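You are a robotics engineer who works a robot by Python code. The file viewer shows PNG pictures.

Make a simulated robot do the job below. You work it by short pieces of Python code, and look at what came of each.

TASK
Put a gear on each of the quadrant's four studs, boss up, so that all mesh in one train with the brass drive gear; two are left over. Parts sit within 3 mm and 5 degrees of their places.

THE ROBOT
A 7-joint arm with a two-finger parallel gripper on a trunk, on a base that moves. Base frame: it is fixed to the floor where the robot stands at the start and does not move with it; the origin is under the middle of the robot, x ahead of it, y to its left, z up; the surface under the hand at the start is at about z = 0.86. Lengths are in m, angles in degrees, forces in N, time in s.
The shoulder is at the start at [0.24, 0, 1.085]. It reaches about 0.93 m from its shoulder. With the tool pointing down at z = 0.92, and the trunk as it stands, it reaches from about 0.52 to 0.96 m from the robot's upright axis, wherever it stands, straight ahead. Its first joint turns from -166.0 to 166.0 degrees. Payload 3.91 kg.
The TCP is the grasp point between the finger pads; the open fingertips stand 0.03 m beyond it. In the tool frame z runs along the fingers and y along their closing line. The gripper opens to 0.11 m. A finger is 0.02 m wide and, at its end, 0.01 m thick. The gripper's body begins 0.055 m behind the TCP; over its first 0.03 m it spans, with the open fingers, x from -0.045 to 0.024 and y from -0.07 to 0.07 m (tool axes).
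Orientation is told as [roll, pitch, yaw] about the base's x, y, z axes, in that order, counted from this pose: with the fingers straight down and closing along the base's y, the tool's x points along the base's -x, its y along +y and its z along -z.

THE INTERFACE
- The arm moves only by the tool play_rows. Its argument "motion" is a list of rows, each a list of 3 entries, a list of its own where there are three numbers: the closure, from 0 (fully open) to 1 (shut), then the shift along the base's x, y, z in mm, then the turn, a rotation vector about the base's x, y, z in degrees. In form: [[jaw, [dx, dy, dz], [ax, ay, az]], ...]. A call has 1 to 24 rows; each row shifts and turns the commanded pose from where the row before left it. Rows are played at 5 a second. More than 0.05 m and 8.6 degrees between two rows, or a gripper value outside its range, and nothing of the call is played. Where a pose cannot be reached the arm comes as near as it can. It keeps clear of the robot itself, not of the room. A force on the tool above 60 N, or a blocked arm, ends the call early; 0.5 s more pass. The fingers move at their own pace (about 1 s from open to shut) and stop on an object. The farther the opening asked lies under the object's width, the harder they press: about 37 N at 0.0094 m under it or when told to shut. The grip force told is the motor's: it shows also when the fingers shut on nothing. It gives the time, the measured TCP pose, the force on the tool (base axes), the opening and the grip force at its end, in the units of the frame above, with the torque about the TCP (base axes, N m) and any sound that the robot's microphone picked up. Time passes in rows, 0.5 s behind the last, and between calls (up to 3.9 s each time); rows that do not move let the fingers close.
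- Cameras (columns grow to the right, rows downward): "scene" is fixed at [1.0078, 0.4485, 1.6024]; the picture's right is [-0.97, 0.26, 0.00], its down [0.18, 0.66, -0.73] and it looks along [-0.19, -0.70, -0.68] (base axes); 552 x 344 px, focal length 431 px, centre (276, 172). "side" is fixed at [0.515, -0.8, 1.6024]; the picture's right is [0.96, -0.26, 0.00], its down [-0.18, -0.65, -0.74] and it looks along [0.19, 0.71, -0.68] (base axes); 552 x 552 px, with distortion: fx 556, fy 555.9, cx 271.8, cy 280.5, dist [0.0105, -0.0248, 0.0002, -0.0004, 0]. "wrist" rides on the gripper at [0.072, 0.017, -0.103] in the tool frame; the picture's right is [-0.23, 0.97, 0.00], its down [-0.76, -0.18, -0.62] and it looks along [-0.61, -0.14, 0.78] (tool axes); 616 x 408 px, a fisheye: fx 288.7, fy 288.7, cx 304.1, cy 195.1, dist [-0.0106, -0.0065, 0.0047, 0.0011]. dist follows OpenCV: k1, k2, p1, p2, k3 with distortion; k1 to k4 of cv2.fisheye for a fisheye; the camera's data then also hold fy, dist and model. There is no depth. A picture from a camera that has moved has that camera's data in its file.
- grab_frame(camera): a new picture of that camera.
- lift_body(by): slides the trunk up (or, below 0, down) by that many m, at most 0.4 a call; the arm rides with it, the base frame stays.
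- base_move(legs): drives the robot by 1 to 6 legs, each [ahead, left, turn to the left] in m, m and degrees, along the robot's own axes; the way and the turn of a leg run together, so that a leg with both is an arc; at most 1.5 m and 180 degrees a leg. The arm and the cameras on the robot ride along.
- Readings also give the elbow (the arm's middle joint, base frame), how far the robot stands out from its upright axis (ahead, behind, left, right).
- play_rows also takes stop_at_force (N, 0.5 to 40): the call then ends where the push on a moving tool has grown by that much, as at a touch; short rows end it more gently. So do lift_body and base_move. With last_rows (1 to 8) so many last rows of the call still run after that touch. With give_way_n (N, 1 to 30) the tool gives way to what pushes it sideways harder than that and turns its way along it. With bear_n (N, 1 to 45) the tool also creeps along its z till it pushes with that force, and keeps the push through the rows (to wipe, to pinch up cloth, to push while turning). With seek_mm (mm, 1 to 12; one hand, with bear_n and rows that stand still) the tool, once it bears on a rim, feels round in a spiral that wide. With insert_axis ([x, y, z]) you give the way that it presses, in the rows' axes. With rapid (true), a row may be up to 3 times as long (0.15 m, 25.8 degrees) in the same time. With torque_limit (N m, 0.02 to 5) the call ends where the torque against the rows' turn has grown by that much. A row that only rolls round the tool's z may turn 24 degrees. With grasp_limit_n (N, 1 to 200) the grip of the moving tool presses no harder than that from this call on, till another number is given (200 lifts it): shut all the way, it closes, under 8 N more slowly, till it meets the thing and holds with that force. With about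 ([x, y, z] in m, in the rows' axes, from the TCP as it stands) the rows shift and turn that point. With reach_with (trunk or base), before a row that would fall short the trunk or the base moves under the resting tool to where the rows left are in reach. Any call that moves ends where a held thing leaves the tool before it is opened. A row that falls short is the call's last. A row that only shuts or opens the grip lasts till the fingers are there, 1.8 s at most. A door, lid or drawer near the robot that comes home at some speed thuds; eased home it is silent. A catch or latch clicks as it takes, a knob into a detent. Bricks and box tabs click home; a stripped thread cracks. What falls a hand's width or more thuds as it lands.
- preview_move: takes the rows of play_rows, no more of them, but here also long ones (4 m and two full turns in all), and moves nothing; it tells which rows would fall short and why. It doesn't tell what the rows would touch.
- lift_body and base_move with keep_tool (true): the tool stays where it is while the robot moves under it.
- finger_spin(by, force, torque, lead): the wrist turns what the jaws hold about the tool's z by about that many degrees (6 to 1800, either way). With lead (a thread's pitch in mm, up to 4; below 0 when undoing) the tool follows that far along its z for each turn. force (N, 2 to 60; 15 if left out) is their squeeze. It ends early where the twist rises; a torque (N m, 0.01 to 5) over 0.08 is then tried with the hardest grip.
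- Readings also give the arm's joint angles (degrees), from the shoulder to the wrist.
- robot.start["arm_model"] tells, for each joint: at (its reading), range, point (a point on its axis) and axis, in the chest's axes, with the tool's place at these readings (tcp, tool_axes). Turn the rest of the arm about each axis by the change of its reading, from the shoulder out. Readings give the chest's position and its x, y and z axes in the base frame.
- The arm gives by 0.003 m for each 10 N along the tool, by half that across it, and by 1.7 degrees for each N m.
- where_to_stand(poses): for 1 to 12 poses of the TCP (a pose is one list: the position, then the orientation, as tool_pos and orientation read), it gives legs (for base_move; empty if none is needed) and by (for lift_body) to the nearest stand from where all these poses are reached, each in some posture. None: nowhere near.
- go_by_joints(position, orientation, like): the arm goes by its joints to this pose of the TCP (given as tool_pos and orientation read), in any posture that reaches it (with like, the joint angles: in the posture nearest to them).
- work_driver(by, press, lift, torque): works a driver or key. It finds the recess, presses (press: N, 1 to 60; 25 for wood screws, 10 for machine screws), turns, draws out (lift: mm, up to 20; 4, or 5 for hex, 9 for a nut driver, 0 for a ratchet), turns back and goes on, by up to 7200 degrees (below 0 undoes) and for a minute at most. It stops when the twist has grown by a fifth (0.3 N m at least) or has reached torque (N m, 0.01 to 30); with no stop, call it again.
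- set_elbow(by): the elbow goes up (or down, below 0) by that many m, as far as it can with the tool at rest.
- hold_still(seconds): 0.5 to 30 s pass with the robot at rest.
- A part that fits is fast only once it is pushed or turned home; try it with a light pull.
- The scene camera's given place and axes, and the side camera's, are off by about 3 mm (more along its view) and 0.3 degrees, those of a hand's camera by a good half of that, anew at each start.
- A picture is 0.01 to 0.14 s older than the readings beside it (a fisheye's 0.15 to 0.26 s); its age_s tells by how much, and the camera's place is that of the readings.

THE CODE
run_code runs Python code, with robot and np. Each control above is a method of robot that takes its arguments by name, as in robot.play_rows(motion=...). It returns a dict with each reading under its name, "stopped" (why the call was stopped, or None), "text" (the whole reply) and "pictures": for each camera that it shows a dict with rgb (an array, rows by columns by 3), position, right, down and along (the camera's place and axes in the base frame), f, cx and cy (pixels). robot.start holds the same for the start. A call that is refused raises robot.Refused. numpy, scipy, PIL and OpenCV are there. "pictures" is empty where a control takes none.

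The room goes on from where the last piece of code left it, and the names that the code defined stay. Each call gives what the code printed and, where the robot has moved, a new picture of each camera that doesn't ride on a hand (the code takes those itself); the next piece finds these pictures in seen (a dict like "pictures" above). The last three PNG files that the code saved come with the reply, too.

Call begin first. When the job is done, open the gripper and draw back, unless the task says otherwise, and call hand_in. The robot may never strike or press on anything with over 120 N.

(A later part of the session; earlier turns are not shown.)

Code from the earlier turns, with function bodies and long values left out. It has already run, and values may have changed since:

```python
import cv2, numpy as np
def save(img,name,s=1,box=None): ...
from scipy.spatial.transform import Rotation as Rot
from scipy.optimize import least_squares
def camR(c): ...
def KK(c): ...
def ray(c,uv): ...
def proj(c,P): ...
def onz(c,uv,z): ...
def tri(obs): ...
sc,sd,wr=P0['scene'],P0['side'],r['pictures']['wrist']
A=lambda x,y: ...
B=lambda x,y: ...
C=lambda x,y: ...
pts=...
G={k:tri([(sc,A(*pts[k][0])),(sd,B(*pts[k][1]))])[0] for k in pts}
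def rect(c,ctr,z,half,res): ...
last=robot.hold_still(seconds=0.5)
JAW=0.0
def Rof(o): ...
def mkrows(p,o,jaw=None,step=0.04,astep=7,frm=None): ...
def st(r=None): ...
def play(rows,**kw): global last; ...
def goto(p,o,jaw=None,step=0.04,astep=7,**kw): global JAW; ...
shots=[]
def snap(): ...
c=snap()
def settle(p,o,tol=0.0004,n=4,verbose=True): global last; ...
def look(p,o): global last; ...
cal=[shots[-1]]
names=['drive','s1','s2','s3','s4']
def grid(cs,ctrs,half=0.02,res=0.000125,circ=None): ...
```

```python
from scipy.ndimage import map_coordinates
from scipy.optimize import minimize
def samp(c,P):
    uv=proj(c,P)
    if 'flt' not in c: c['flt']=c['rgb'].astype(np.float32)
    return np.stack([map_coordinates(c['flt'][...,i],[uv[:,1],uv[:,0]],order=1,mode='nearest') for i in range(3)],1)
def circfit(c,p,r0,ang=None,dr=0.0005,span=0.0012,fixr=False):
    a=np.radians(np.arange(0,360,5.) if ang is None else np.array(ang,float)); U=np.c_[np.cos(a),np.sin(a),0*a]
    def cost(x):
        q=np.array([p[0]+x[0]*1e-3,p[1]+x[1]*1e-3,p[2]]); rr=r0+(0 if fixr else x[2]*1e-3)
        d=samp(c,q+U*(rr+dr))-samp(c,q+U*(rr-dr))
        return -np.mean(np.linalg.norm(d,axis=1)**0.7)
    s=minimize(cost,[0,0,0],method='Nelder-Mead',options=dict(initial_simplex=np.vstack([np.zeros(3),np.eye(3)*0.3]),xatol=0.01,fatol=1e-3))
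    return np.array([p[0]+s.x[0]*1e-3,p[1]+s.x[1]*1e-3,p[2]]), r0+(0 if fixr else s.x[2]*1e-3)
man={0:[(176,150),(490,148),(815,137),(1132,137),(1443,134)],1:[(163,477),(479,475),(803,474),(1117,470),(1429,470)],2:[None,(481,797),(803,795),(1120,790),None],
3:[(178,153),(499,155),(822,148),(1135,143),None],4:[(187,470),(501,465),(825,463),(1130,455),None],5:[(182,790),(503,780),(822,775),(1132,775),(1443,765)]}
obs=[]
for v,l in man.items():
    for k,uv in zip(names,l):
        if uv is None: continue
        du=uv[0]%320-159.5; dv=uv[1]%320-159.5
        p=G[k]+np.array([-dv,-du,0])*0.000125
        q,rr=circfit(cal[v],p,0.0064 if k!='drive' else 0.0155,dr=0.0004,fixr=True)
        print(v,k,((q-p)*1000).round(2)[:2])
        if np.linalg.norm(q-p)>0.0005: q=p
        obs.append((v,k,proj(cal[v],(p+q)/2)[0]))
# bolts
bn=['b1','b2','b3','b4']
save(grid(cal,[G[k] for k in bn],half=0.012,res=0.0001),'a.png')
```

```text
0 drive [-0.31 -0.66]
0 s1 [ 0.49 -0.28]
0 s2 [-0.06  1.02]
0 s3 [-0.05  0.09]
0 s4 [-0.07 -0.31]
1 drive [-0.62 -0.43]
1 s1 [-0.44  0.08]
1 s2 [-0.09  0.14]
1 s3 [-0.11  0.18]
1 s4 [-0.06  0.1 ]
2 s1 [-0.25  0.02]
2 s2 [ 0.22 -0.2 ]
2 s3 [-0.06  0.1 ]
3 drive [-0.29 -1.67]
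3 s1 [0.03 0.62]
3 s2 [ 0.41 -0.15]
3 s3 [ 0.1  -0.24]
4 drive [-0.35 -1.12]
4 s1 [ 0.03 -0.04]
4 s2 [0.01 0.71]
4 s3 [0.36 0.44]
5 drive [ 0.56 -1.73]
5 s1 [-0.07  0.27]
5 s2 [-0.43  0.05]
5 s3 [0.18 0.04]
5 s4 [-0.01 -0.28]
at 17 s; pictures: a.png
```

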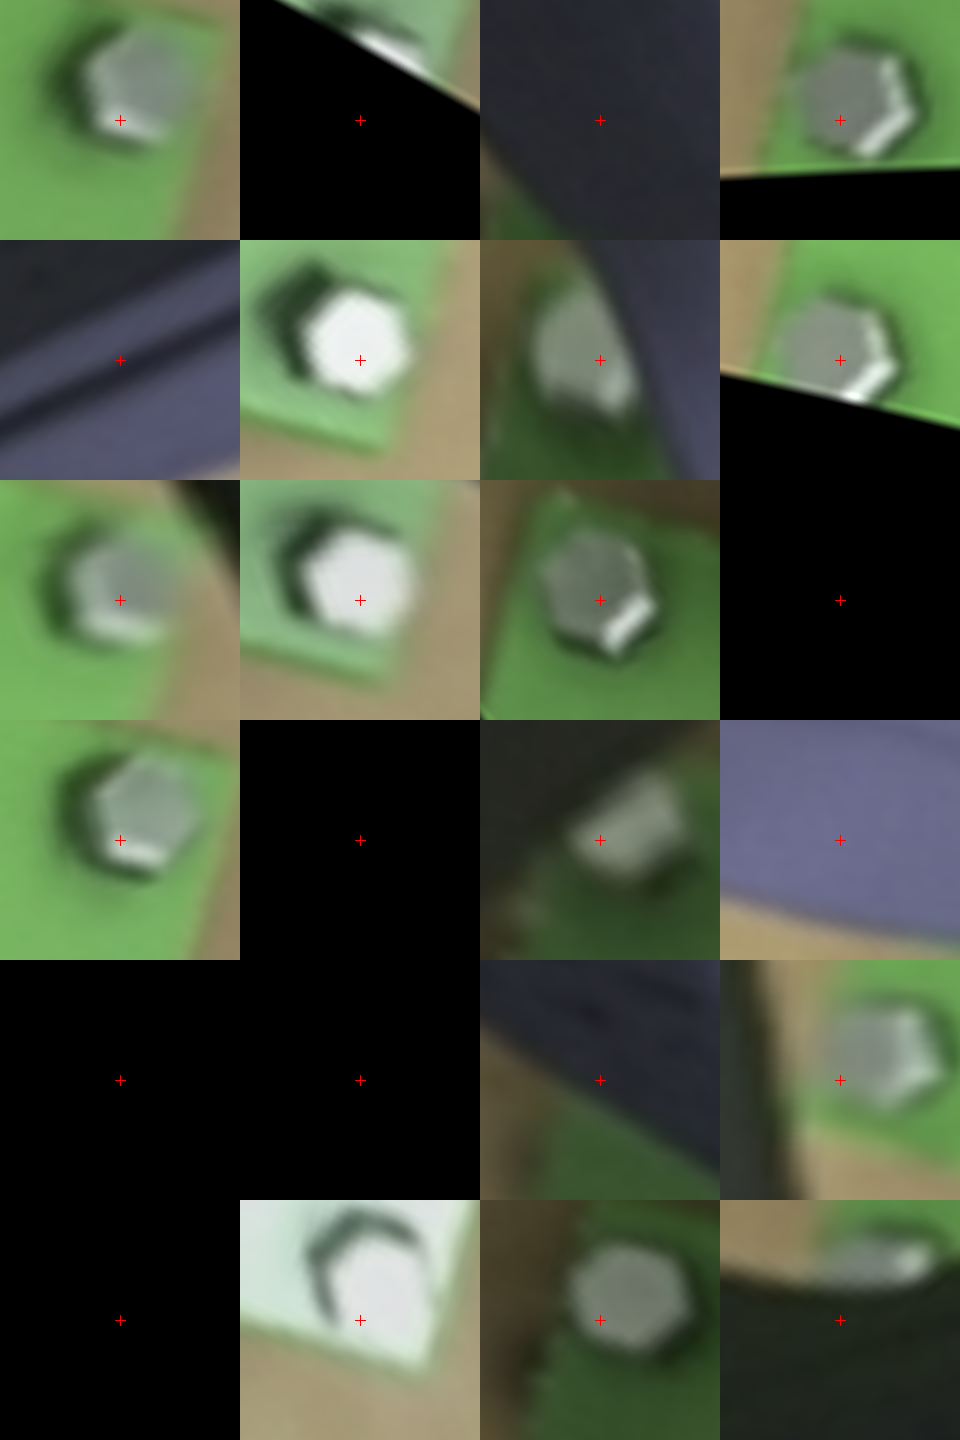

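```python
for v,k,uv in [(0,'b1',(141,80)),(0,'b4',(848,96)),(1,'b2',(358,339)),(1,'b4',(826,347)),(2,'b1',(128,578)),(2,'b2',(359,575)),(2,'b3',(590,580)),(3,'b1',(150,803)),(4,'b4',(873,1056)),(5,'b2',(383,1294)),(5,'b3',(627,1290))]:
    du=uv[0]%240-119.5; dv=uv[1]%240-119.5
    obs.append((v,k,proj(cal[v],G[k]+np.array([-dv,-du,0])*0.0001)[0]))
T0=np.diag([-1.,1,-1])
def toolR(o): return Rof(o).as_matrix()@T0
for c in cal:
    Rt=toolR(c['ori']); print((Rt.T@(c['position']-c['tcp'])).round(4),(camR(c)@Rt).round(3).tolist())
def corr(c,he,e=np.zeros(6)):
    # he: camera mount correction in camera axes (mm,deg); e: pose error in base axes about the TCP (mm,deg)
    R=camR(c); d=dict(c)
    pos=c['position']+R.T@he[:3]*1e-3; R=Rot.from_rotvec(he[3:],degrees=True).as_matrix()@R
    Q=Rot.from_rotvec(e[3:],degrees=True).as_matrix()
    d['position']=c['tcp']+Q@(pos-c['tcp'])+e[:3]*1e-3; R=R@Q.T
    d['right'],d['down'],d['along']=R; return d
L=names+bn
def BA(sp=1.0,so=0.15):
    def res(x):
        he=x[:6]; E=x[6:6+6*len(cal)].reshape(-1,6); X=x[6+6*len(cal):].reshape(-1,3)
        cs=[corr(c,he,e) for c,e in zip(cal,E)]
        out=[(proj(cs[v],G[k]+X[L.index(k)]*1e-3)[0]-uv)/(0.3 if k[0]=='s' else 0.6) for v,k,uv in obs]
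        zs=[G[k][2]*1000+X[L.index(k)][2] for k in names[1:]]; zb=[G[k][2]*1000+X[L.index(k)][2] for k in bn]
        return np.r_[np.ravel(out),he[:3]/2,he[3:]/0.2,(E[:,:3]/sp).ravel(),(E[:,3:]/so).ravel(),np.diff(zs)/0.05,np.diff(zb)/0.05]
    s=least_squares(res,np.zeros(6+6*len(cal)+3*len(L)))
    x=s.x; he=x[:6]; E=x[6:6+6*len(cal)].reshape(-1,6); X=x[6+6*len(cal):].reshape(-1,3)
    print('rms',np.sqrt(np.mean(s.fun[:2*len(obs)]**2)),'he',he.round(2)); print(E.round(2))
    W={k:G[k]+X[i]*1e-3 for i,k in enumerate(L)}
    for k in L: print(k,W[k].round(4))
    print([round(np.linalg.norm((W[a]-W[b])[:2])*1000,2) for a,b in zip(names,names[1:])])
    return he,E,W
he,E,W=BA()
```

```text
[ 0.0733  0.017  -0.1035] [[-0.222, 0.975, 0.001], [-0.762, -0.173, -0.624], [-0.609, -0.139, 0.781]]
[ 0.074   0.0175 -0.1031] [[-0.227, 0.974, -0.0], [-0.761, -0.178, -0.623], [-0.607, -0.142, 0.782]]
[ 0.0738  0.0164 -0.1042] [[-0.227, 0.974, -0.0], [-0.762, -0.178, -0.622], [-0.606, -0.141, 0.783]]
[ 0.0735  0.0164 -0.1038] [[-0.228, 0.974, -0.0], [-0.761, -0.179, -0.623], [-0.607, -0.142, 0.782]]
[ 0.0735  0.0187 -0.1028] [[-0.229, 0.973, 0.0], [-0.763, -0.179, -0.621], [-0.604, -0.142, 0.784]]
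[ 0.072   0.0181 -0.1025] [[-0.228, 0.974, 0.0], [-0.761, -0.178, -0.624], [-0.608, -0.143, 0.781]]
rms 0.6593872095329941 he [ 0.81 -0.84 -0.68  0.13  0.09  0.07]
[[-0.64  0.18 -0.35  0.07 -0.03 -0.02]
 [ 0.17 -0.74 -0.71 -0.09  0.02  0.08]
 [ 0.6  -0.01 -0.14 -0.04  0.02 -0.02]
 [-0.29  0.51 -0.23  0.04 -0.01 -0.04]
 [-0.07 -0.31  0.71  0.06  0.01 -0.05]
 [ 0.23  0.38  0.71  0.02 -0.09  0.04]]
drive [ 0.6737 -0.1423  0.9205]
s1 [ 0.6834 -0.1983  0.9056]
s2 [ 0.6327 -0.2328  0.9056]
s3 [ 0.6557 -0.2982  0.9056]
s4 [ 0.5991 -0.3443  0.9056]
b1 [ 0.6765 -0.4243  0.8732]
b2 [ 0.5408 -0.3864  0.8732]
b3 [ 0.7619 -0.122   0.8732]
b4 [ 0.626  -0.0838  0.8732]
[np.float64(56.87), np.float64(61.28), np.float64(69.37), np.float64(73.04)]
at 17 s; pictures: none, as the robot has not moved
```

```python
for p,o in [([0.63,-0.25,1.0],[0,0,80]),([0.64,-0.32,0.975],[0,0,0]),([0.70,-0.16,0.985],[0,0,0]),([0.66,-0.23,1.08],[0,0,0])]:
    cal.append(look(p,o))
Wg={k:(W[k]+G[k])/2 for k in L}
def predict_grid(cs,Wd,he):
    cc=[corr(c,he) for c in cs]
    return grid(cc,[Wd[k] for k in L],half=0.011,res=0.0001,circ=[.002]+[.0064]*4+[.005]*4)
save(predict_grid(cal[6:],Wg,he*0),'a.png')
save(np.vstack([np.hstack([c['rgb'] for c in cal[6:8]]),np.hstack([c['rgb'] for c in cal[8:]])]),'b.png')
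```

```text
t 20.4 pos [ 0.6302 -0.2501  1.0006] o [ 0.   0.2 80.3] F [0.6 0.5 0.3] T [-0.03 -0.01  0.01] w 0.1101 0.0 stop None
t 23.8 pos [ 0.6392 -0.3195  0.9743] o [-0.4 -0.1  0. ] F [-0.6  0.3  0.2] T [-0.04  0.02  0.02] w 0.1101 0.1 stop None
t 25.7 pos [ 0.7039 -0.1591  0.986 ] o [ 0.1 -0.2 -0.2] F [-0.6 -0.5  0.3] T [ 0.    0.02 -0.03] w 0.1101 0.0 stop None
t 27.6 pos [ 0.658  -0.232   1.0784] o [ 0.2  0.3 -0.3] F [-0.7  0.1 -0.3] T [-0.04  0.01  0.02] w 0.1101 0.0 stop None
at 28 s; pictures: scene, side, a.png, b.png
```

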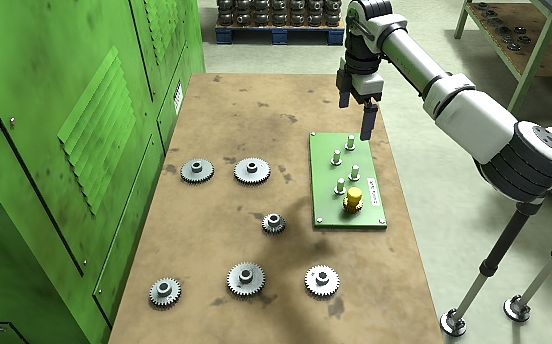

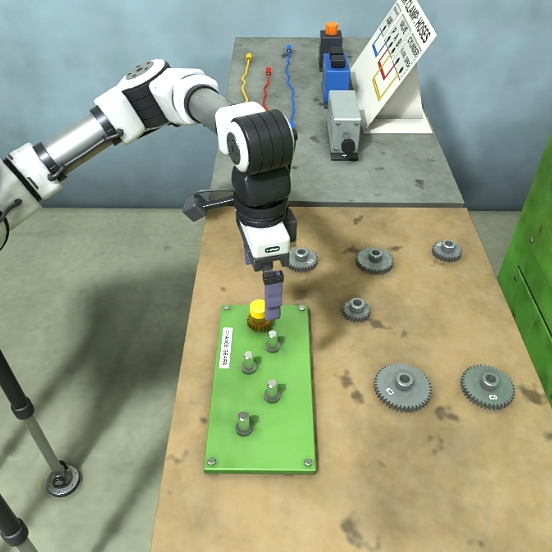

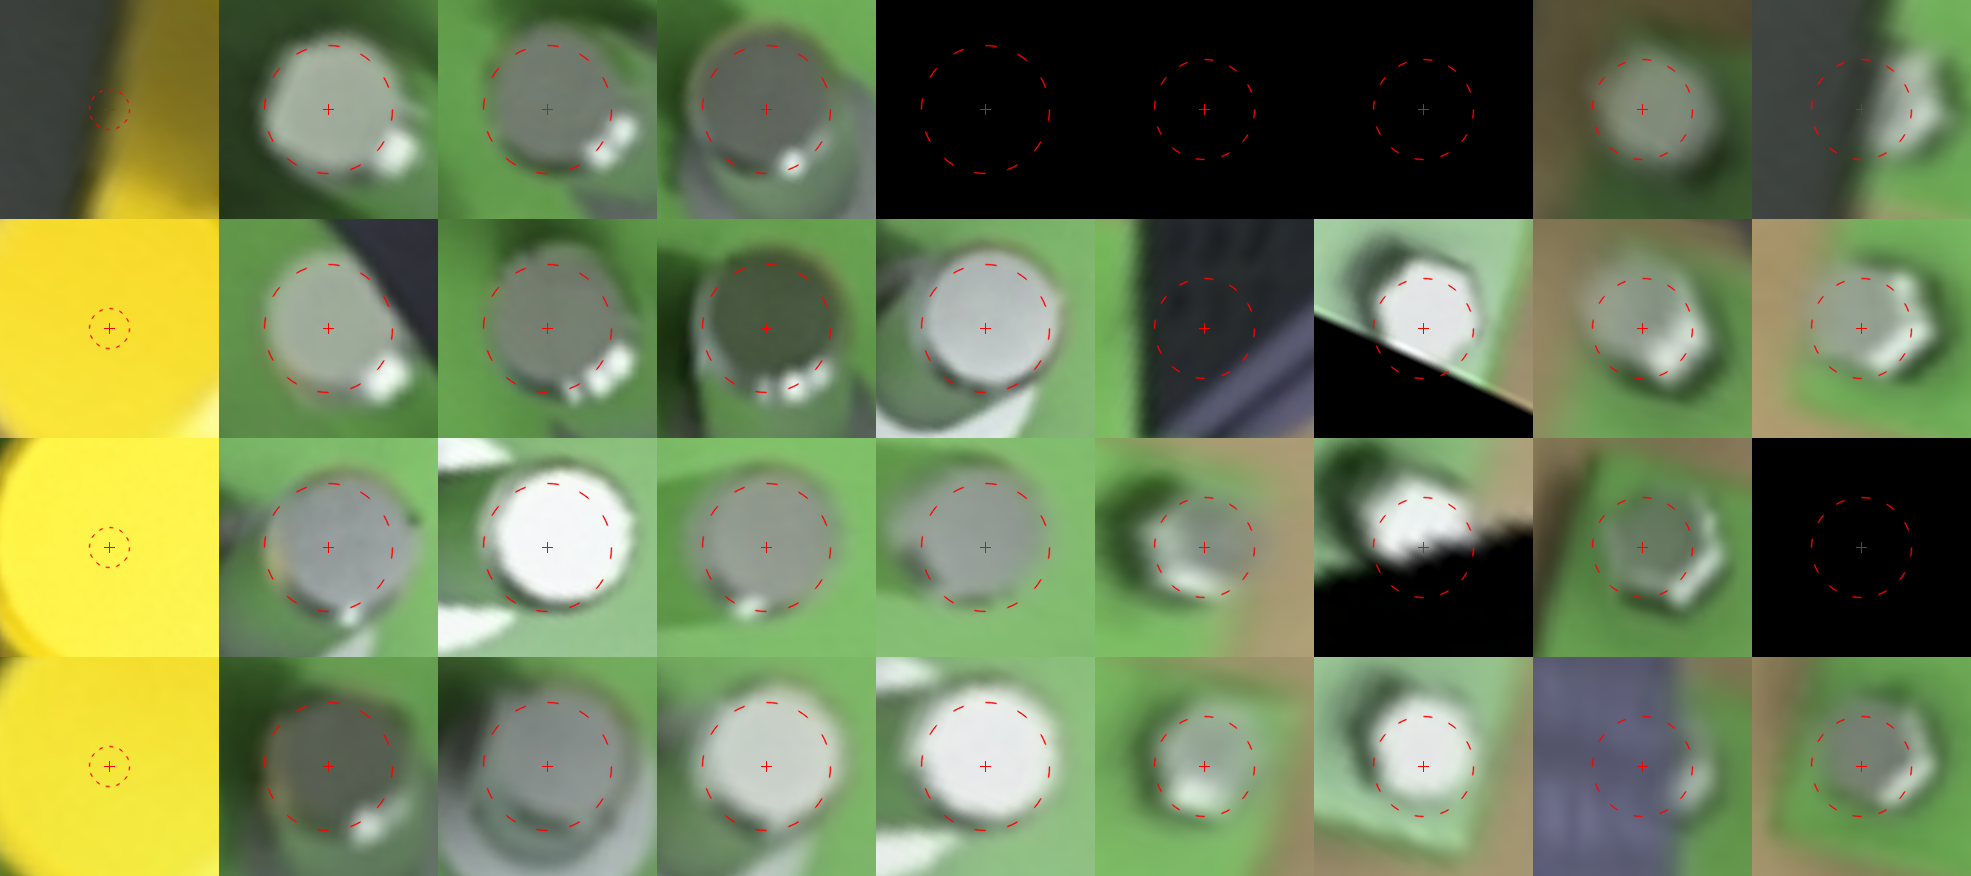

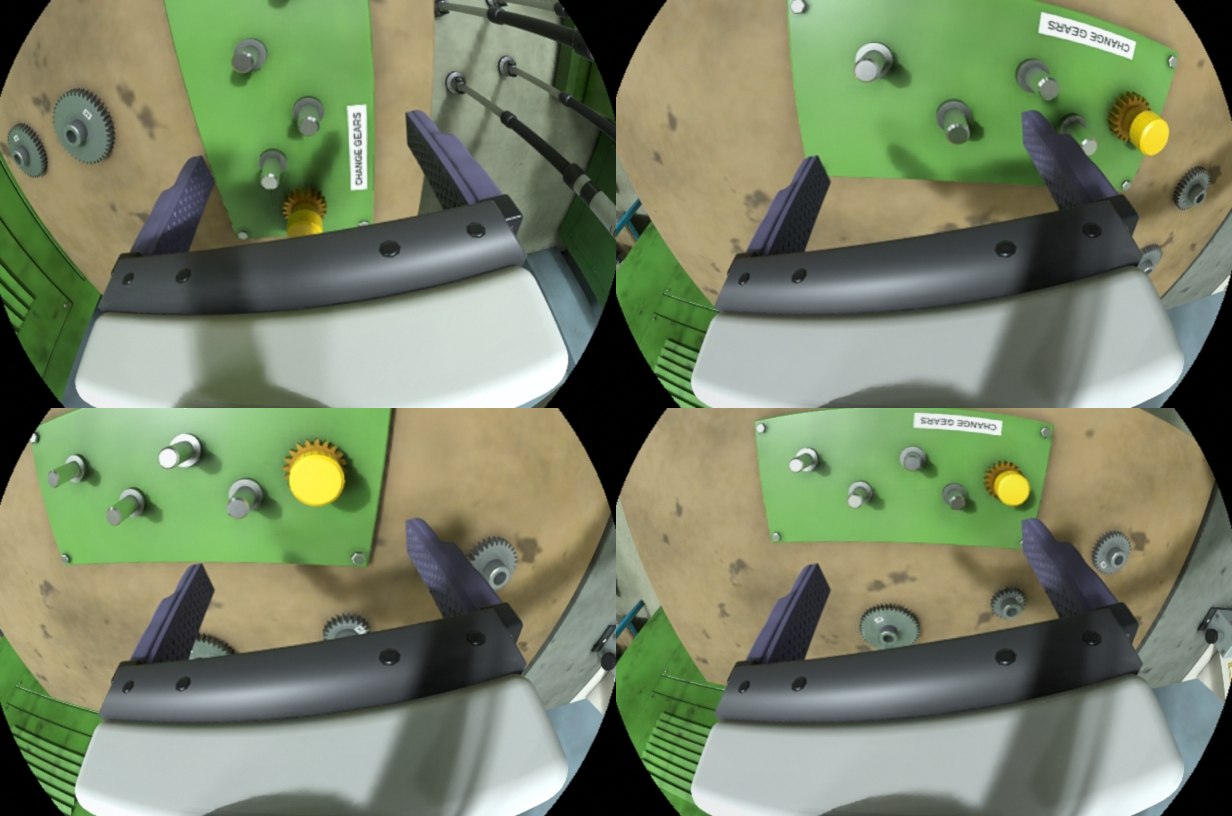

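```python
for v,l in {6:{'s1':(334,101),'s2':(553,93),'s3':(768,94)},7:{'s1':(332,316),'s2':(556,315),'s3':(773,315),'s4':(991,316),'b2':(1428,310),'b3':(1634,308),'b4':(1860,315)},
 8:{'s1':(347,540),'s2':(563,535),'s3':(773,534),'s4':(982,530),'b1':(1208,532),'b3':(1650,535)},9:{'s1':(343,755),'s2':(558,752),'s3':(773,753),'s4':(989,750),'b1':(1208,748),'b2':(1426,745),'b4':(1866,745)}}.items():
    for k,uv in l.items():
        obs.append((v,k,proj(cal[v],Wg[k]+np.array([-(uv[1]%219-109),-(uv[0]%219-109),0])*0.0001)[0]))
sc['tcp']=sc['position']; sd['tcp']=sd['position']
GK=['gA','gB','gC','gD','gE','gF']
def BA(sp=0.7,so=0.1):
    nc=len(cal); LL=L+GK
    def unpack(x): return x[:6],x[6:6+6*nc].reshape(-1,6),x[6+6*nc:18+6*nc].reshape(2,6),x[18+6*nc:].reshape(-1,3)
    def res(x):
        he,E,Fx,X=unpack(x)
        cs=[corr(c,he,e) for c,e in zip(cal,E)]
        Wp={k:G[k]+X[i]*1e-3 for i,k in enumerate(LL)}
        out=[(proj(cs[v],Wp[k])[0]-uv)/(0.3 if k[0]=='s' else 0.6) for v,k,uv in obs]
        PP=np.array([Wp[k] for k in LL])
        o1=(proj(corr(sc,Fx[0]),PP)-[A(*pts[k][0]) for k in LL])/0.5; o2=(proj(corr(sd,Fx[1]),PP)-[B(*pts[k][1]) for k in LL])/0.5
        zs=[Wp[k][2]*1000 for k in names[1:]]; zb=[Wp[k][2]*1000 for k in bn]; zg=[Wp[k][2]*1000 for k in GK]
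        return np.r_[np.ravel(out),o1.ravel(),o2.ravel(),he[:3]/1.5,he[3:]/0.2,(E[:,:3]/sp).ravel(),(E[:,3:]/so).ravel(),(Fx[:,:3]/3).ravel(),(Fx[:,3:]/.3).ravel(),np.diff(zs)/0.05,np.diff(zb)/0.05,np.diff(zg)/0.05]
    s=least_squares(res,np.zeros(18+6*nc+3*len(LL)))
    he,E,Fx,X=unpack(s.x)
    print('rms',np.sqrt(np.mean(s.fun[:2*len(obs)]**2)),'he',he.round(2)); print(E.round(2)); print(Fx.round(2))
    W={k:G[k]+X[i]*1e-3 for i,k in enumerate(LL)}
    for k in LL: print(k,W[k].round(4))
    print([round(np.linalg.norm((W[a]-W[b])[:2])*1000,2) for a,b in zip(names,names[1:])])
    return he,E,W,Fx
he,E,W,Fx=BA()
cc=[corr(c,he,e) for c,e in zip(cal,E)]
save(grid([cc[0],cc[8]],[np.r_[W['drive'][:2],0.886]],half=0.035,res=0.000125,circ=[[0.022,0.0175]]).reshape(2,560,560,3).transpose(1,0,2,3).reshape(560,1120,3),'a.png')
```

```text
rms 0.6232520993511884 he [1.2  0.04 0.25 0.08 0.26 0.03]
[[-0.89  0.05 -0.35  0.05  0.01 -0.05]
 [ 0.56 -1.07 -0.39 -0.06 -0.02  0.04]
 [ 0.78 -0.36 -0.09 -0.02 -0.01 -0.01]
 [-0.02  0.48 -0.22  0.05 -0.   -0.05]
 [-0.1  -0.07  0.52  0.03  0.01 -0.05]
 [ 0.11  0.46  0.73 -0.01 -0.03  0.01]
 [ 0.04 -0.28 -0.07 -0.01 -0.01  0.  ]
 [ 0.06  0.38 -0.2  -0.02  0.02  0.01]
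 [-0.26  0.04  0.34 -0.06  0.03  0.  ]
 [-0.39  0.29 -0.31  0.    0.02  0.05]]
[[-0.16  0.68 -1.69 -0.02  0.09 -0.04]
 [ 1.5  -0.06  0.02  0.07 -0.12  0.16]]
drive [ 0.6736 -0.1444  0.9235]
s1 [ 0.6826 -0.1997  0.9095]
s2 [ 0.633  -0.2332  0.9095]
s3 [ 0.6553 -0.2974  0.9095]
s4 [ 0.5996 -0.3425  0.9095]
b1 [ 0.6754 -0.4212  0.8774]
b2 [ 0.5426 -0.3835  0.8774]
b3 [ 0.7596 -0.1247  0.8774]
b4 [ 0.6269 -0.0874  0.8774]
gA [ 0.9975 -0.3648  0.8888]
gB [ 0.8656 -0.3291  0.8888]
gC [ 0.8565 -0.1485  0.8888]
gD [ 1.1008 -0.0378  0.8888]
gE [ 0.9448 -0.0257  0.8888]
gF [0.8018 0.0152 0.8888]
[np.float64(56.07), np.float64(59.88), np.float64(67.92), np.float64(71.64)]
at 28 s; pictures: a.png
```

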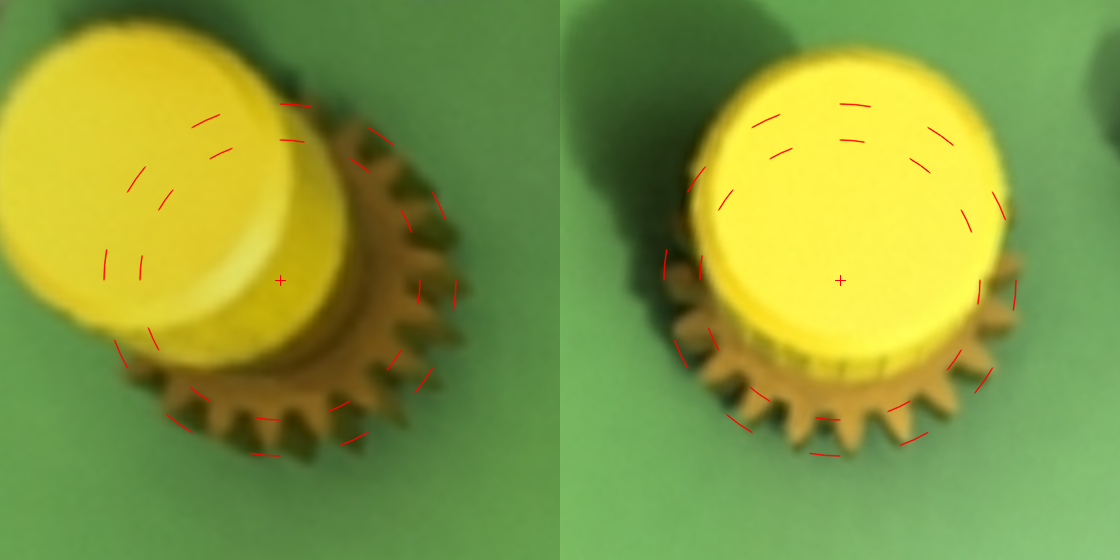

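```python
print(robot.preview_move(motion=mkrows([0.56,-0.1,1.12],[0,0,150]))['text'])
play(mkrows([0.64,-0.12,1.12],[0,0,80]))
c=look([0.56,-0.1,1.12],[0,0,160]); save(c['rgb'],'a.png',2); print(last['text'])
```

```text
every row is in reach
t 33.8 pos [ 0.5601 -0.1005  1.1195] o [0.000e+00 1.000e-01 1.599e+02] F [-0.3  0.6 -0.5] T [-0.02 -0.03  0.  ] w 0.1101 0.1 stop None
time: 33.8
tool_pos: [0.5601, -0.1005, 1.1195]
orientation: [0.0, 0.1, 159.9]
ft_force: [-0.3, 0.6, -0.5]
mean force: [-0.38, 0.36, 0.33]
ft_torque: [-0.02, -0.03, 0.0]
grip_width: 0.1101
finger_force: 0.1
joint angles: [-53.4, 114.6, 61.4, 121.5, 54.0, 98.8, -57.1]
elbow: [0.4575, 0.238, 1.2492]
trunk travel left (down, up): [-0.6, 0.082]
robot x, y, heading: [-0.0008, 0.0011, 0.3]
stands out: [0.651, 0.34, 0.34, 0.34]
chest position: [0.1393, -0.0011, 1.085]
chest axes: [[1.0, 0.0, 0.0], [0.0, 1.0, 0.0], [0.0, 0.0, 1.0]]
at 34 s; pictures: scene, side, a.png
```

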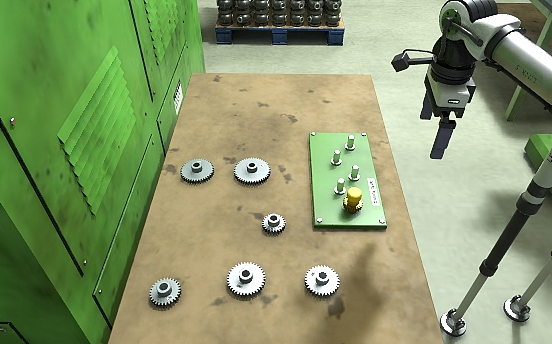

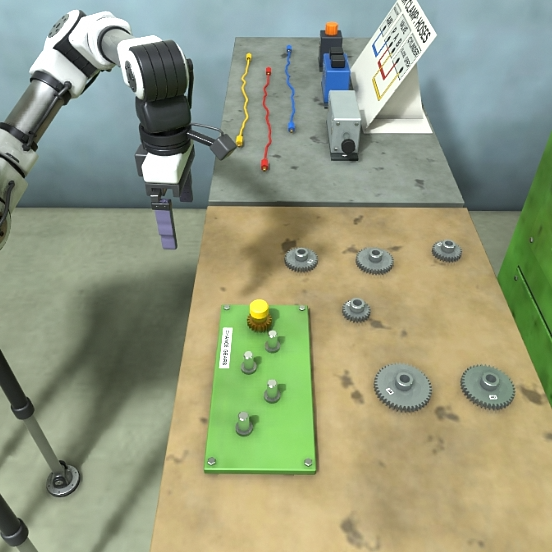

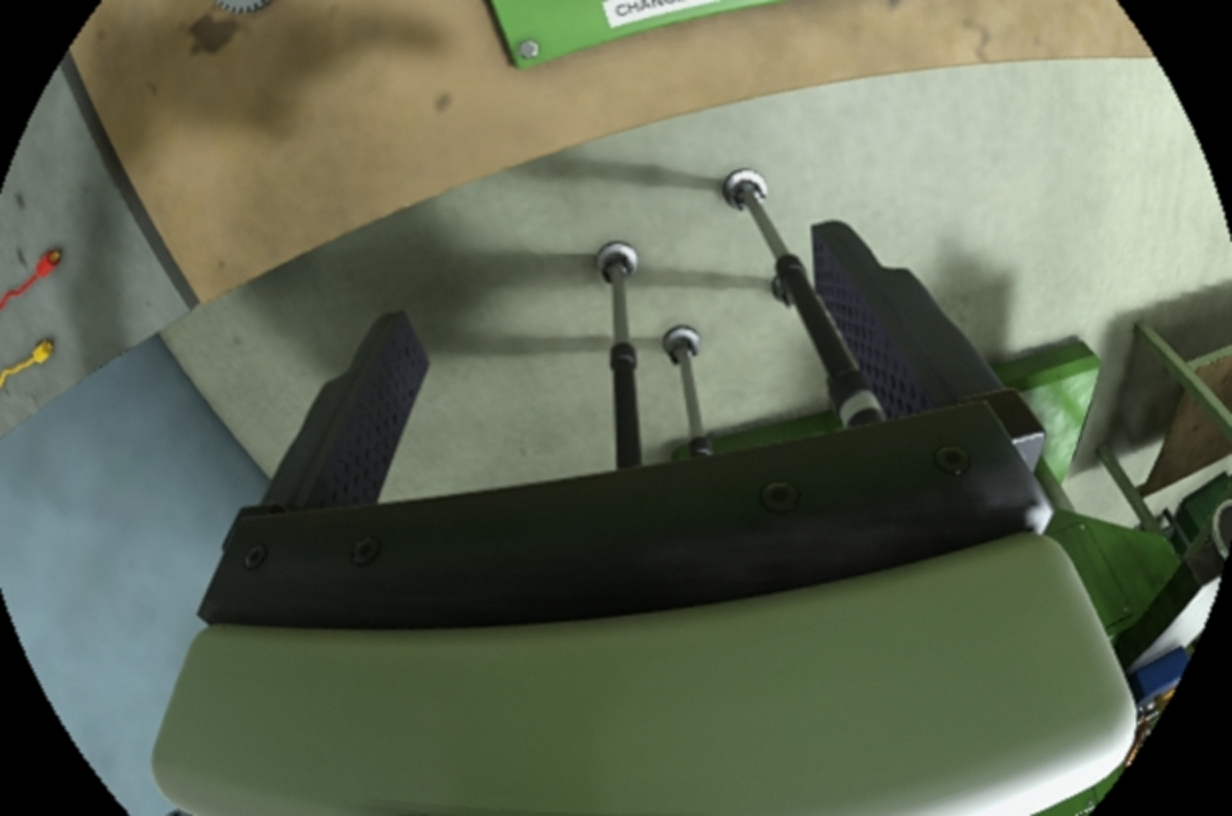

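```python
cq=corr(c,he)
print(onz(cq,[C(745,187),C(617,260),C(681,341),C(785,288)],0.02).round(3))
print(onz(sd,[(63,480)],0.02),onz(sc,[(453,323),(517,308)],0.02))
print(onz(cq,[C(200,302),C(600,135),C(1100,57)],0.86).round(3))
cs_=corr(dict(wr,tcp=np.array(robot.start['tool_pos'])),he)
for z in (0.15,0.25,0.35): print(z,onz(cs_,[C(402,68),C(850,91),C(620,62)],z).round(3))
print(onz(cs_,[C(425,58),C(824,79)],0.0).round(3))
print(robot.where_to_stand(poses=[[1.1008,-0.0378,0.905,0,0,0],[1.1008,-0.0378,1.0,0,0,0],[0.5996,-0.3425,0.92,0,0,0]]))
```

```text
[[ 0.136 -0.169  0.02 ]
 [ 0.134  0.167  0.02 ]
 [-0.142  0.155  0.02 ]
 [-0.144 -0.138  0.02 ]]
[[0.1247958  0.16772655 0.02      ]] [[ 0.12754569 -0.17012028  0.02      ]
 [-0.15564266 -0.1608886   0.02      ]]
[[ 0.657  0.263  0.86 ]
 [ 0.555 -0.088  0.86 ]
 [ 0.446 -0.465  0.86 ]]
0.15 [[ 0.43  -0.652  0.15 ]
 [ 0.671  0.207  0.15 ]
 [ 0.544 -0.24   0.15 ]]
0.25 [[ 0.43  -0.615  0.25 ]
 [ 0.65   0.169  0.25 ]
 [ 0.534 -0.239  0.25 ]]
0.35 [[ 0.429 -0.578  0.35 ]
 [ 0.628  0.13   0.35 ]
 [ 0.523 -0.238  0.35 ]]
[[ 0.428 -0.649  0.   ]
 [ 0.669  0.203  0.   ]]
{'stopped': None, 'text': 'legs: [[0.225, 0.0, 0.0]]\nby: 0.0', 'legs': [[0.225, 0.0, 0.0]], 'by': 0.0, 'pictures': {}}
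at 34 s; pictures: scene, side
```

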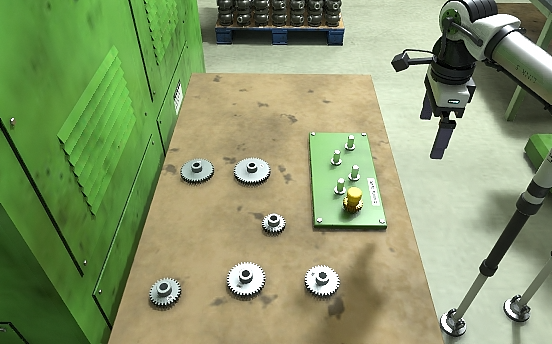

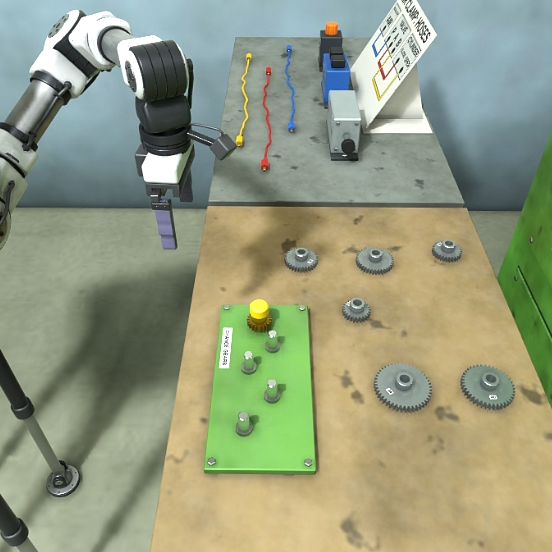

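```python
play(mkrows([0.66,-0.1,1.10],[0,0,80])); goto([0.74,-0.08,1.06],[0,0,0])
last=robot.base_move(legs=[[0.09,0,0]]); print(last['text'])
gE=W['gE']
c1=look([gE[0]+0.05,gE[1]-0.015,0.97],[0,0,0])
c2=look([gE[0]-0.0,gE[1],0.96],[0,0,0])
print(last['text'])
save(np.hstack([c1['rgb'],c2['rgb']]),'a.png',1.5)
```

```text
t 39.3 pos [ 0.74   -0.0813  1.0608] o [-0.3 -0.2 -0.1] F [0.4 0.3 0.6] T [-0.01  0.02 -0.01] w 0.1101 0.0 stop None
time: 40.9
tool_pos: [0.8279, -0.0815, 1.0614]
orientation: [-0.3, -0.1, 0.1]
ft_force: [0.2, -0.9, 0.1]
ft_torque: [0.03, -0.04, 0.0]
grip_width: 0.1101
finger_force: 0.0
joint angles: [-40.6, 104.5, 76.2, 95.3, 73.9, 101.6, 121.7]
elbow: [0.6127, 0.1969, 1.1821]
trunk travel left (down, up): [-0.598, 0.084]
robot x, y, heading: [0.0897, 0.0016, 0.0]
stands out: [0.789, 0.34, 0.34, 0.34]
chest position: [0.2288, 0.0007, 1.0842]
chest axes: [[1.0, 0.0, 0.0001], [0.0, 1.0, 0.0], [-0.0001, 0.0, 1.0]]
t 43.1 pos [ 0.9952 -0.0416  0.9675] o [0.2 0.1 0.1] F [ 0.6 -0.4  0.2] T [ 0.02  0.02 -0.02] w 0.1101 0.0 stop None
t 44.5 pos [ 0.9458 -0.0242  0.9611] o [-0.3  0.1 -0.1] F [-0.2 -0.5  0.2] T [-0.03  0.01 -0.02] w 0.1101 0.0 stop None
time: 44.5
tool_pos: [0.9458, -0.0242, 0.9611]
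orientation: [-0.3, 0.1, -0.1]
ft_force: [-0.2, -0.5, 0.2]
mean force: [-0.12, -0.01, 0.11]
ft_torque: [-0.03, 0.01, -0.02]
grip_width: 0.1101
finger_force: 0.0
joint angles: [-34.3, 96.7, 86.4, 72.4, 84.4, 95.4, 141.4]
elbow: [0.6451, 0.1712, 1.1269]
trunk travel left (down, up): [-0.598, 0.084]
robot x, y, heading: [0.09, 0.0016, 0.0]
stands out: [0.908, 0.34, 0.34, 0.34]
chest position: [0.2292, 0.0007, 1.0842]
chest axes: [[1.0, 0.0, 0.0], [0.0, 1.0, 0.0], [0.0, 0.0, 1.0]]
at 44 s; pictures: scene, side, a.png
```

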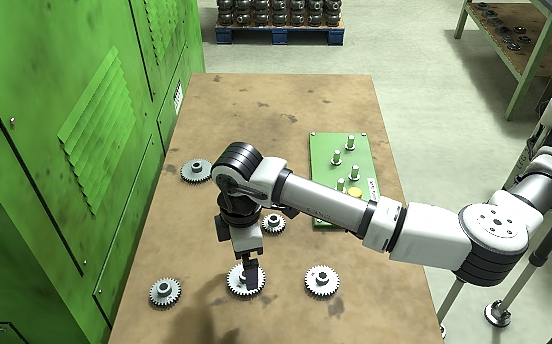

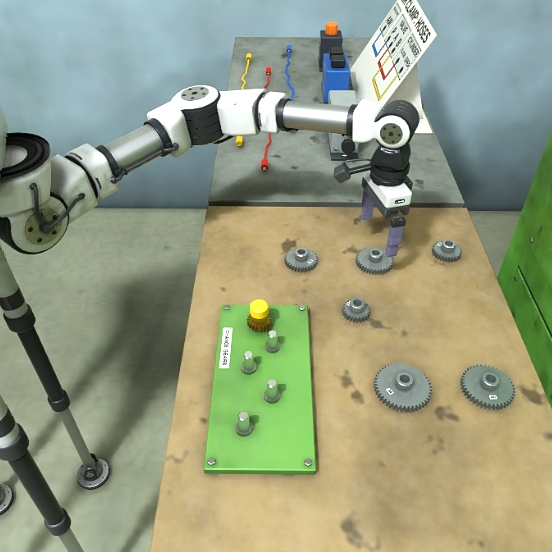

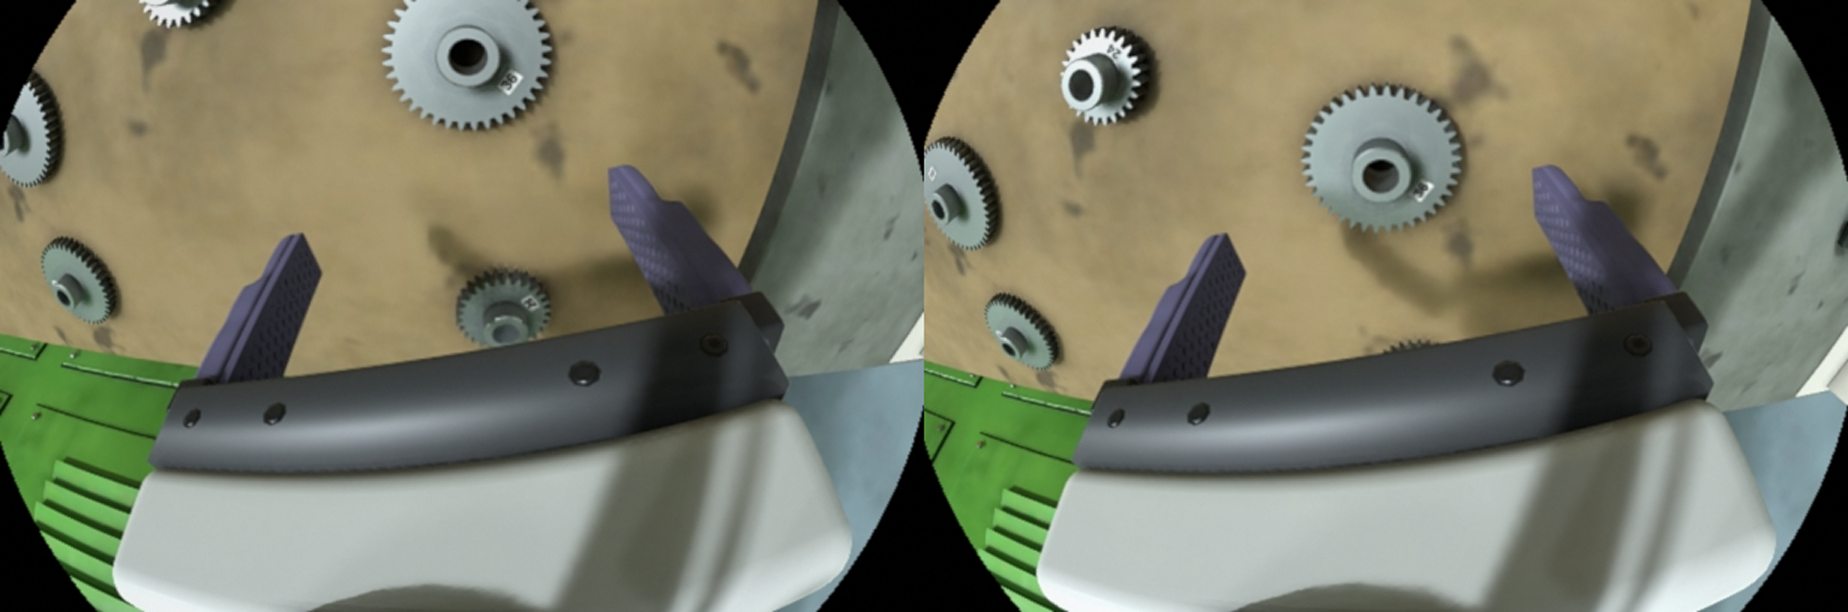

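```python
def outline(N,ph):
    # points and outward normals on tooth flanks, tips and roots (m), phase ph (deg) = direction of one tooth
    r=N*1e-3; P=[];Nn=[]
    prof=[(r-0.0023,0.00185),(r-0.001,0.00165),(r,0.0014),(r+0.001,0.00102),(r+0.0019,0.00055)]
    loc=[];nl=[]
    for (ra,wa),(rb,wb) in zip(prof,prof[1:]):
        for s in (1,-1):
            loc.append(((ra+rb)/2,s*(wa+wb)/2)); n=np.array([wa-wb,s*(rb-ra)]); nl.append(n/np.linalg.norm(n))
    loc.append((r+0.002,0)); nl.append((1,0))
    h=np.pi/N; loc.append(((r-0.0025)*np.cos(h),(r-0.0025)*np.sin(h))); nl.append((np.cos(h),np.sin(h)))
    z=np.array([complex(*a) for a in loc]); n=np.array([complex(*a) for a in nl])
    e=np.exp(1j*(np.radians(ph)+2*np.pi*np.arange(N)/N))[:,None]
    z=(z*e).ravel(); n=(n*e).ravel()
    return np.c_[z.real,z.imag,0*z.real],np.c_[n.real,n.imag,0*n.real]
def gearscore(c,p,N,ph,sector=None,d=0.00045):
    O,Nn=outline(N,ph)
    if sector is not None:
        a=np.degrees(np.arctan2(O[:,1],O[:,0])); m=np.abs((a-sector[0]+180)%360-180)<sector[1]; O=O[m];Nn=Nn[m]
    a=samp(c,p+O-Nn*d); b=samp(c,p+O+Nn*d)
    return np.mean(np.linalg.norm(a-b,axis=1)**0.8)
def gearfit(c,p,N,fixz=False,sector=None,ph0=None,search=0.0015):
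    p=np.array(p,float); best=(-1,)
    offs=np.arange(-search,search+1e-9,0.00075) if search else [0]
    for dx in offs:
        for dy in offs:
            for ph in (np.arange(0,1,1/8)*360/N if ph0 is None else [ph0]):
                s=gearscore(c,p+[dx,dy,0],N,ph,sector,0.0007)
                if s>best[0]: best=(s,p+[dx,dy,0],ph)
    _,q,ph=best; dirv=(q-c['position']); dirv/=-dirv[2]
    f=lambda x:-gearscore(c,q+np.array([x[0],x[1],0])*1e-3-(0 if fixz else dirv*x[3]*1e-3),N,ph+x[2],sector)
    s=minimize(f,np.zeros(4),method='Nelder-Mead',options=dict(initial_simplex=np.vstack([np.zeros(4),np.diag([.3,.3,.6,1.5])]),xatol=0.005,fatol=1e-4,maxfev=1500))
    x=s.x; return q+np.array([x[0],x[1],0])*1e-3-(0 if fixz else dirv*x[3]*1e-3),(ph+x[2])%(360/N),-s.fun
def showgear(c,p,N,ph,half=None,res=0.00015):
    half=half or N*1e-3+0.008
    im=rect(c,p,p[2],half,res).copy(); n=im.shape[0]; O,_=outline(N,ph)
    for o in O: cv2.circle(im,(int((n/2-.5-o[1]/res)*16),int((n/2-.5-o[0]/res)*16)),16,(255,0,0),-1,cv2.LINE_AA,4)
    return im
ims=[]
for c in (c1,c2):
    cq=corr(c,he); p,ph,s=gearfit(cq,np.r_[gE[:2],0.872],36); print(p.round(4),ph,s)
    q,rr=circfit(cq,np.r_[p[:2],0.8888],0.0075); print('bore',q.round(4),rr)
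    q,rr=circfit(cq,np.r_[p[:2],0.8888],0.0125); print('boss',q.round(4),rr)
    ims.append(showgear(cq,p,36,ph))
save(np.hstack(ims),'a.png')
save(np.hstack([grid([corr(c,he)],[np.r_[p[:2],0.8888]],half=0.02,res=0.0001,circ=[[0.0075,0.013]]) for c in (c1,c2)]),'b.png')
```

```text
[ 0.9462 -0.0255  0.8713] 2.795354894634266 29.05411148071289
bore [ 0.946  -0.0255  0.8888] 0.007918340552965135
boss [ 0.9459 -0.0253  0.8888] 0.012503699127522997
[ 0.9461 -0.0254  0.8694] 2.7544392174363383 28.036603927612305
bore [ 0.9444 -0.025   0.8888] 0.007859811240713712
boss [ 0.9437 -0.0247  0.8888] 0.012724076907096909
at 44 s; pictures: a.png, b.png
```

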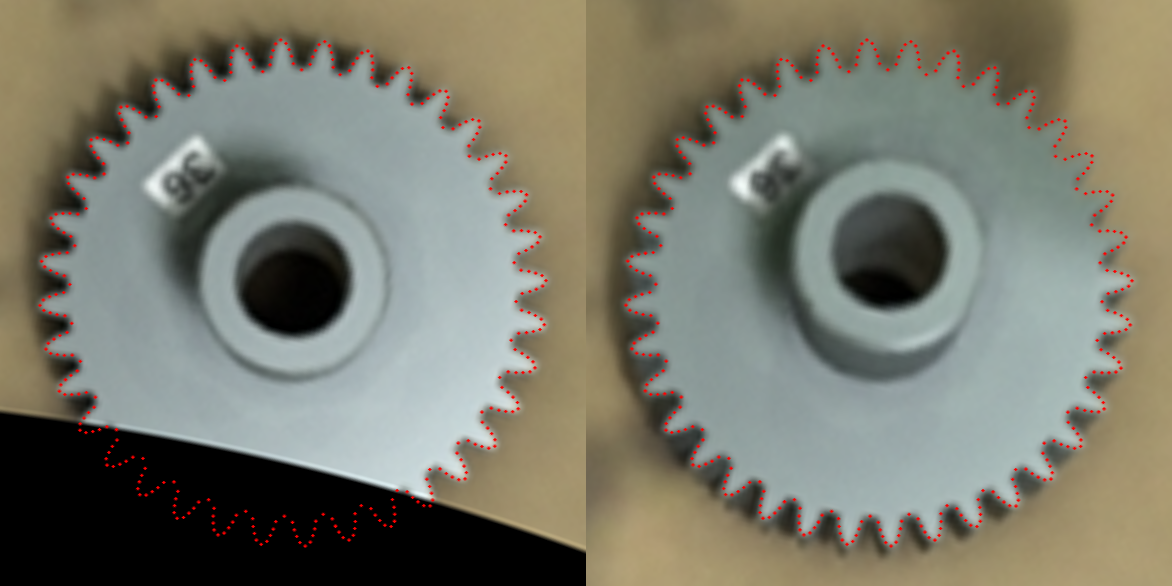

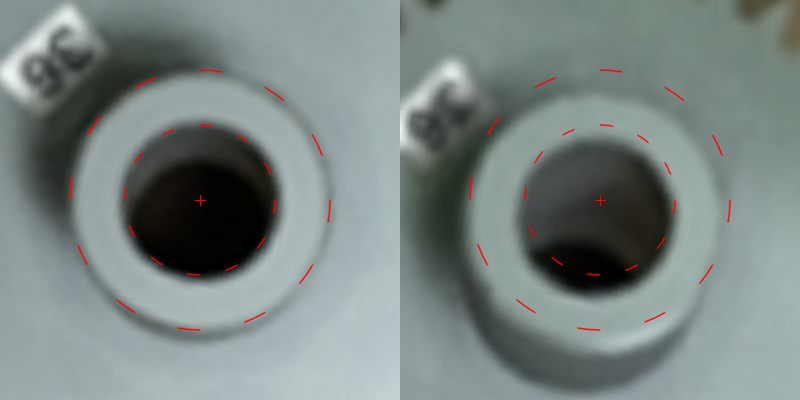

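```python
JAW=0.58
play([[JAW,[0,0,0],[0,0,0]]])
goto([0.946,-0.0255,0.93],[0,0,0],step=0.01)
last=robot.hold_still(seconds=0.6); st(); c=snap(); cq=corr(c,he)
p,ph,s=gearfit(cq,[0.946,-0.0255,0.871],36); print(p.round(4),ph,s)
# tool frame as seen by the camera (nominal mount averaged over all views)
Ms=np.array([toolR(k['ori']).T@(k['position']-k['tcp']) for k in shots]); Mpos=Ms.mean(0)
MR=Rot.from_matrix([camR(k)@toolR(k['ori']) for k in shots]).mean().as_matrix(); print(Mpos,Ms.std(0))
def toolcam(c):
    d=dict(c); d['position']=Mpos.copy(); d['right'],d['down'],d['along']=MR; d['tcp']=np.zeros(3); return corr(d,he)
im=cv2.resize(c['rgb'],None,fx=4,fy=4,interpolation=cv2.INTER_CUBIC)
w=last['grip_width']/2
for s_ in (1,-1):
    for q in proj(toolcam(c),[[0.01,s_*w,0.03],[-0.01,s_*w,0.03],[0.01,s_*(w+0.01),0.03],[0.01,s_*w,0.0],[-0.01,s_*w,0.0]]):
        cv2.circle(im,(int((q[0]+.5)*4),int((q[1]+.5)*4)),3,(255,0,0),-1)
save(im[200:1100,600:1900],'a.png')
```

```text
t 46.9 pos [ 0.9427 -0.0262  0.9297] o [ 0.  -0.3  0. ] F [-0.6  1.3 -0.7] T [-0.04  0.04 -0.03] w 0.0463 0.1 stop None
t 47.5 pos [ 0.9427 -0.0265  0.9298] o [ 0.  -0.2  0. ] F [0.5 0.  1.4] T [-0.03  0.   -0.01] w 0.0463 0.1 stop None
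[ 0.9439 -0.0269  0.8727] 2.0927834705466983 3.6496872901916504
[ 0.07283438  0.01696334 -0.10315821] [0.00083815 0.00081172 0.00098352]
at 47 s; pictures: scene, side, a.png
```

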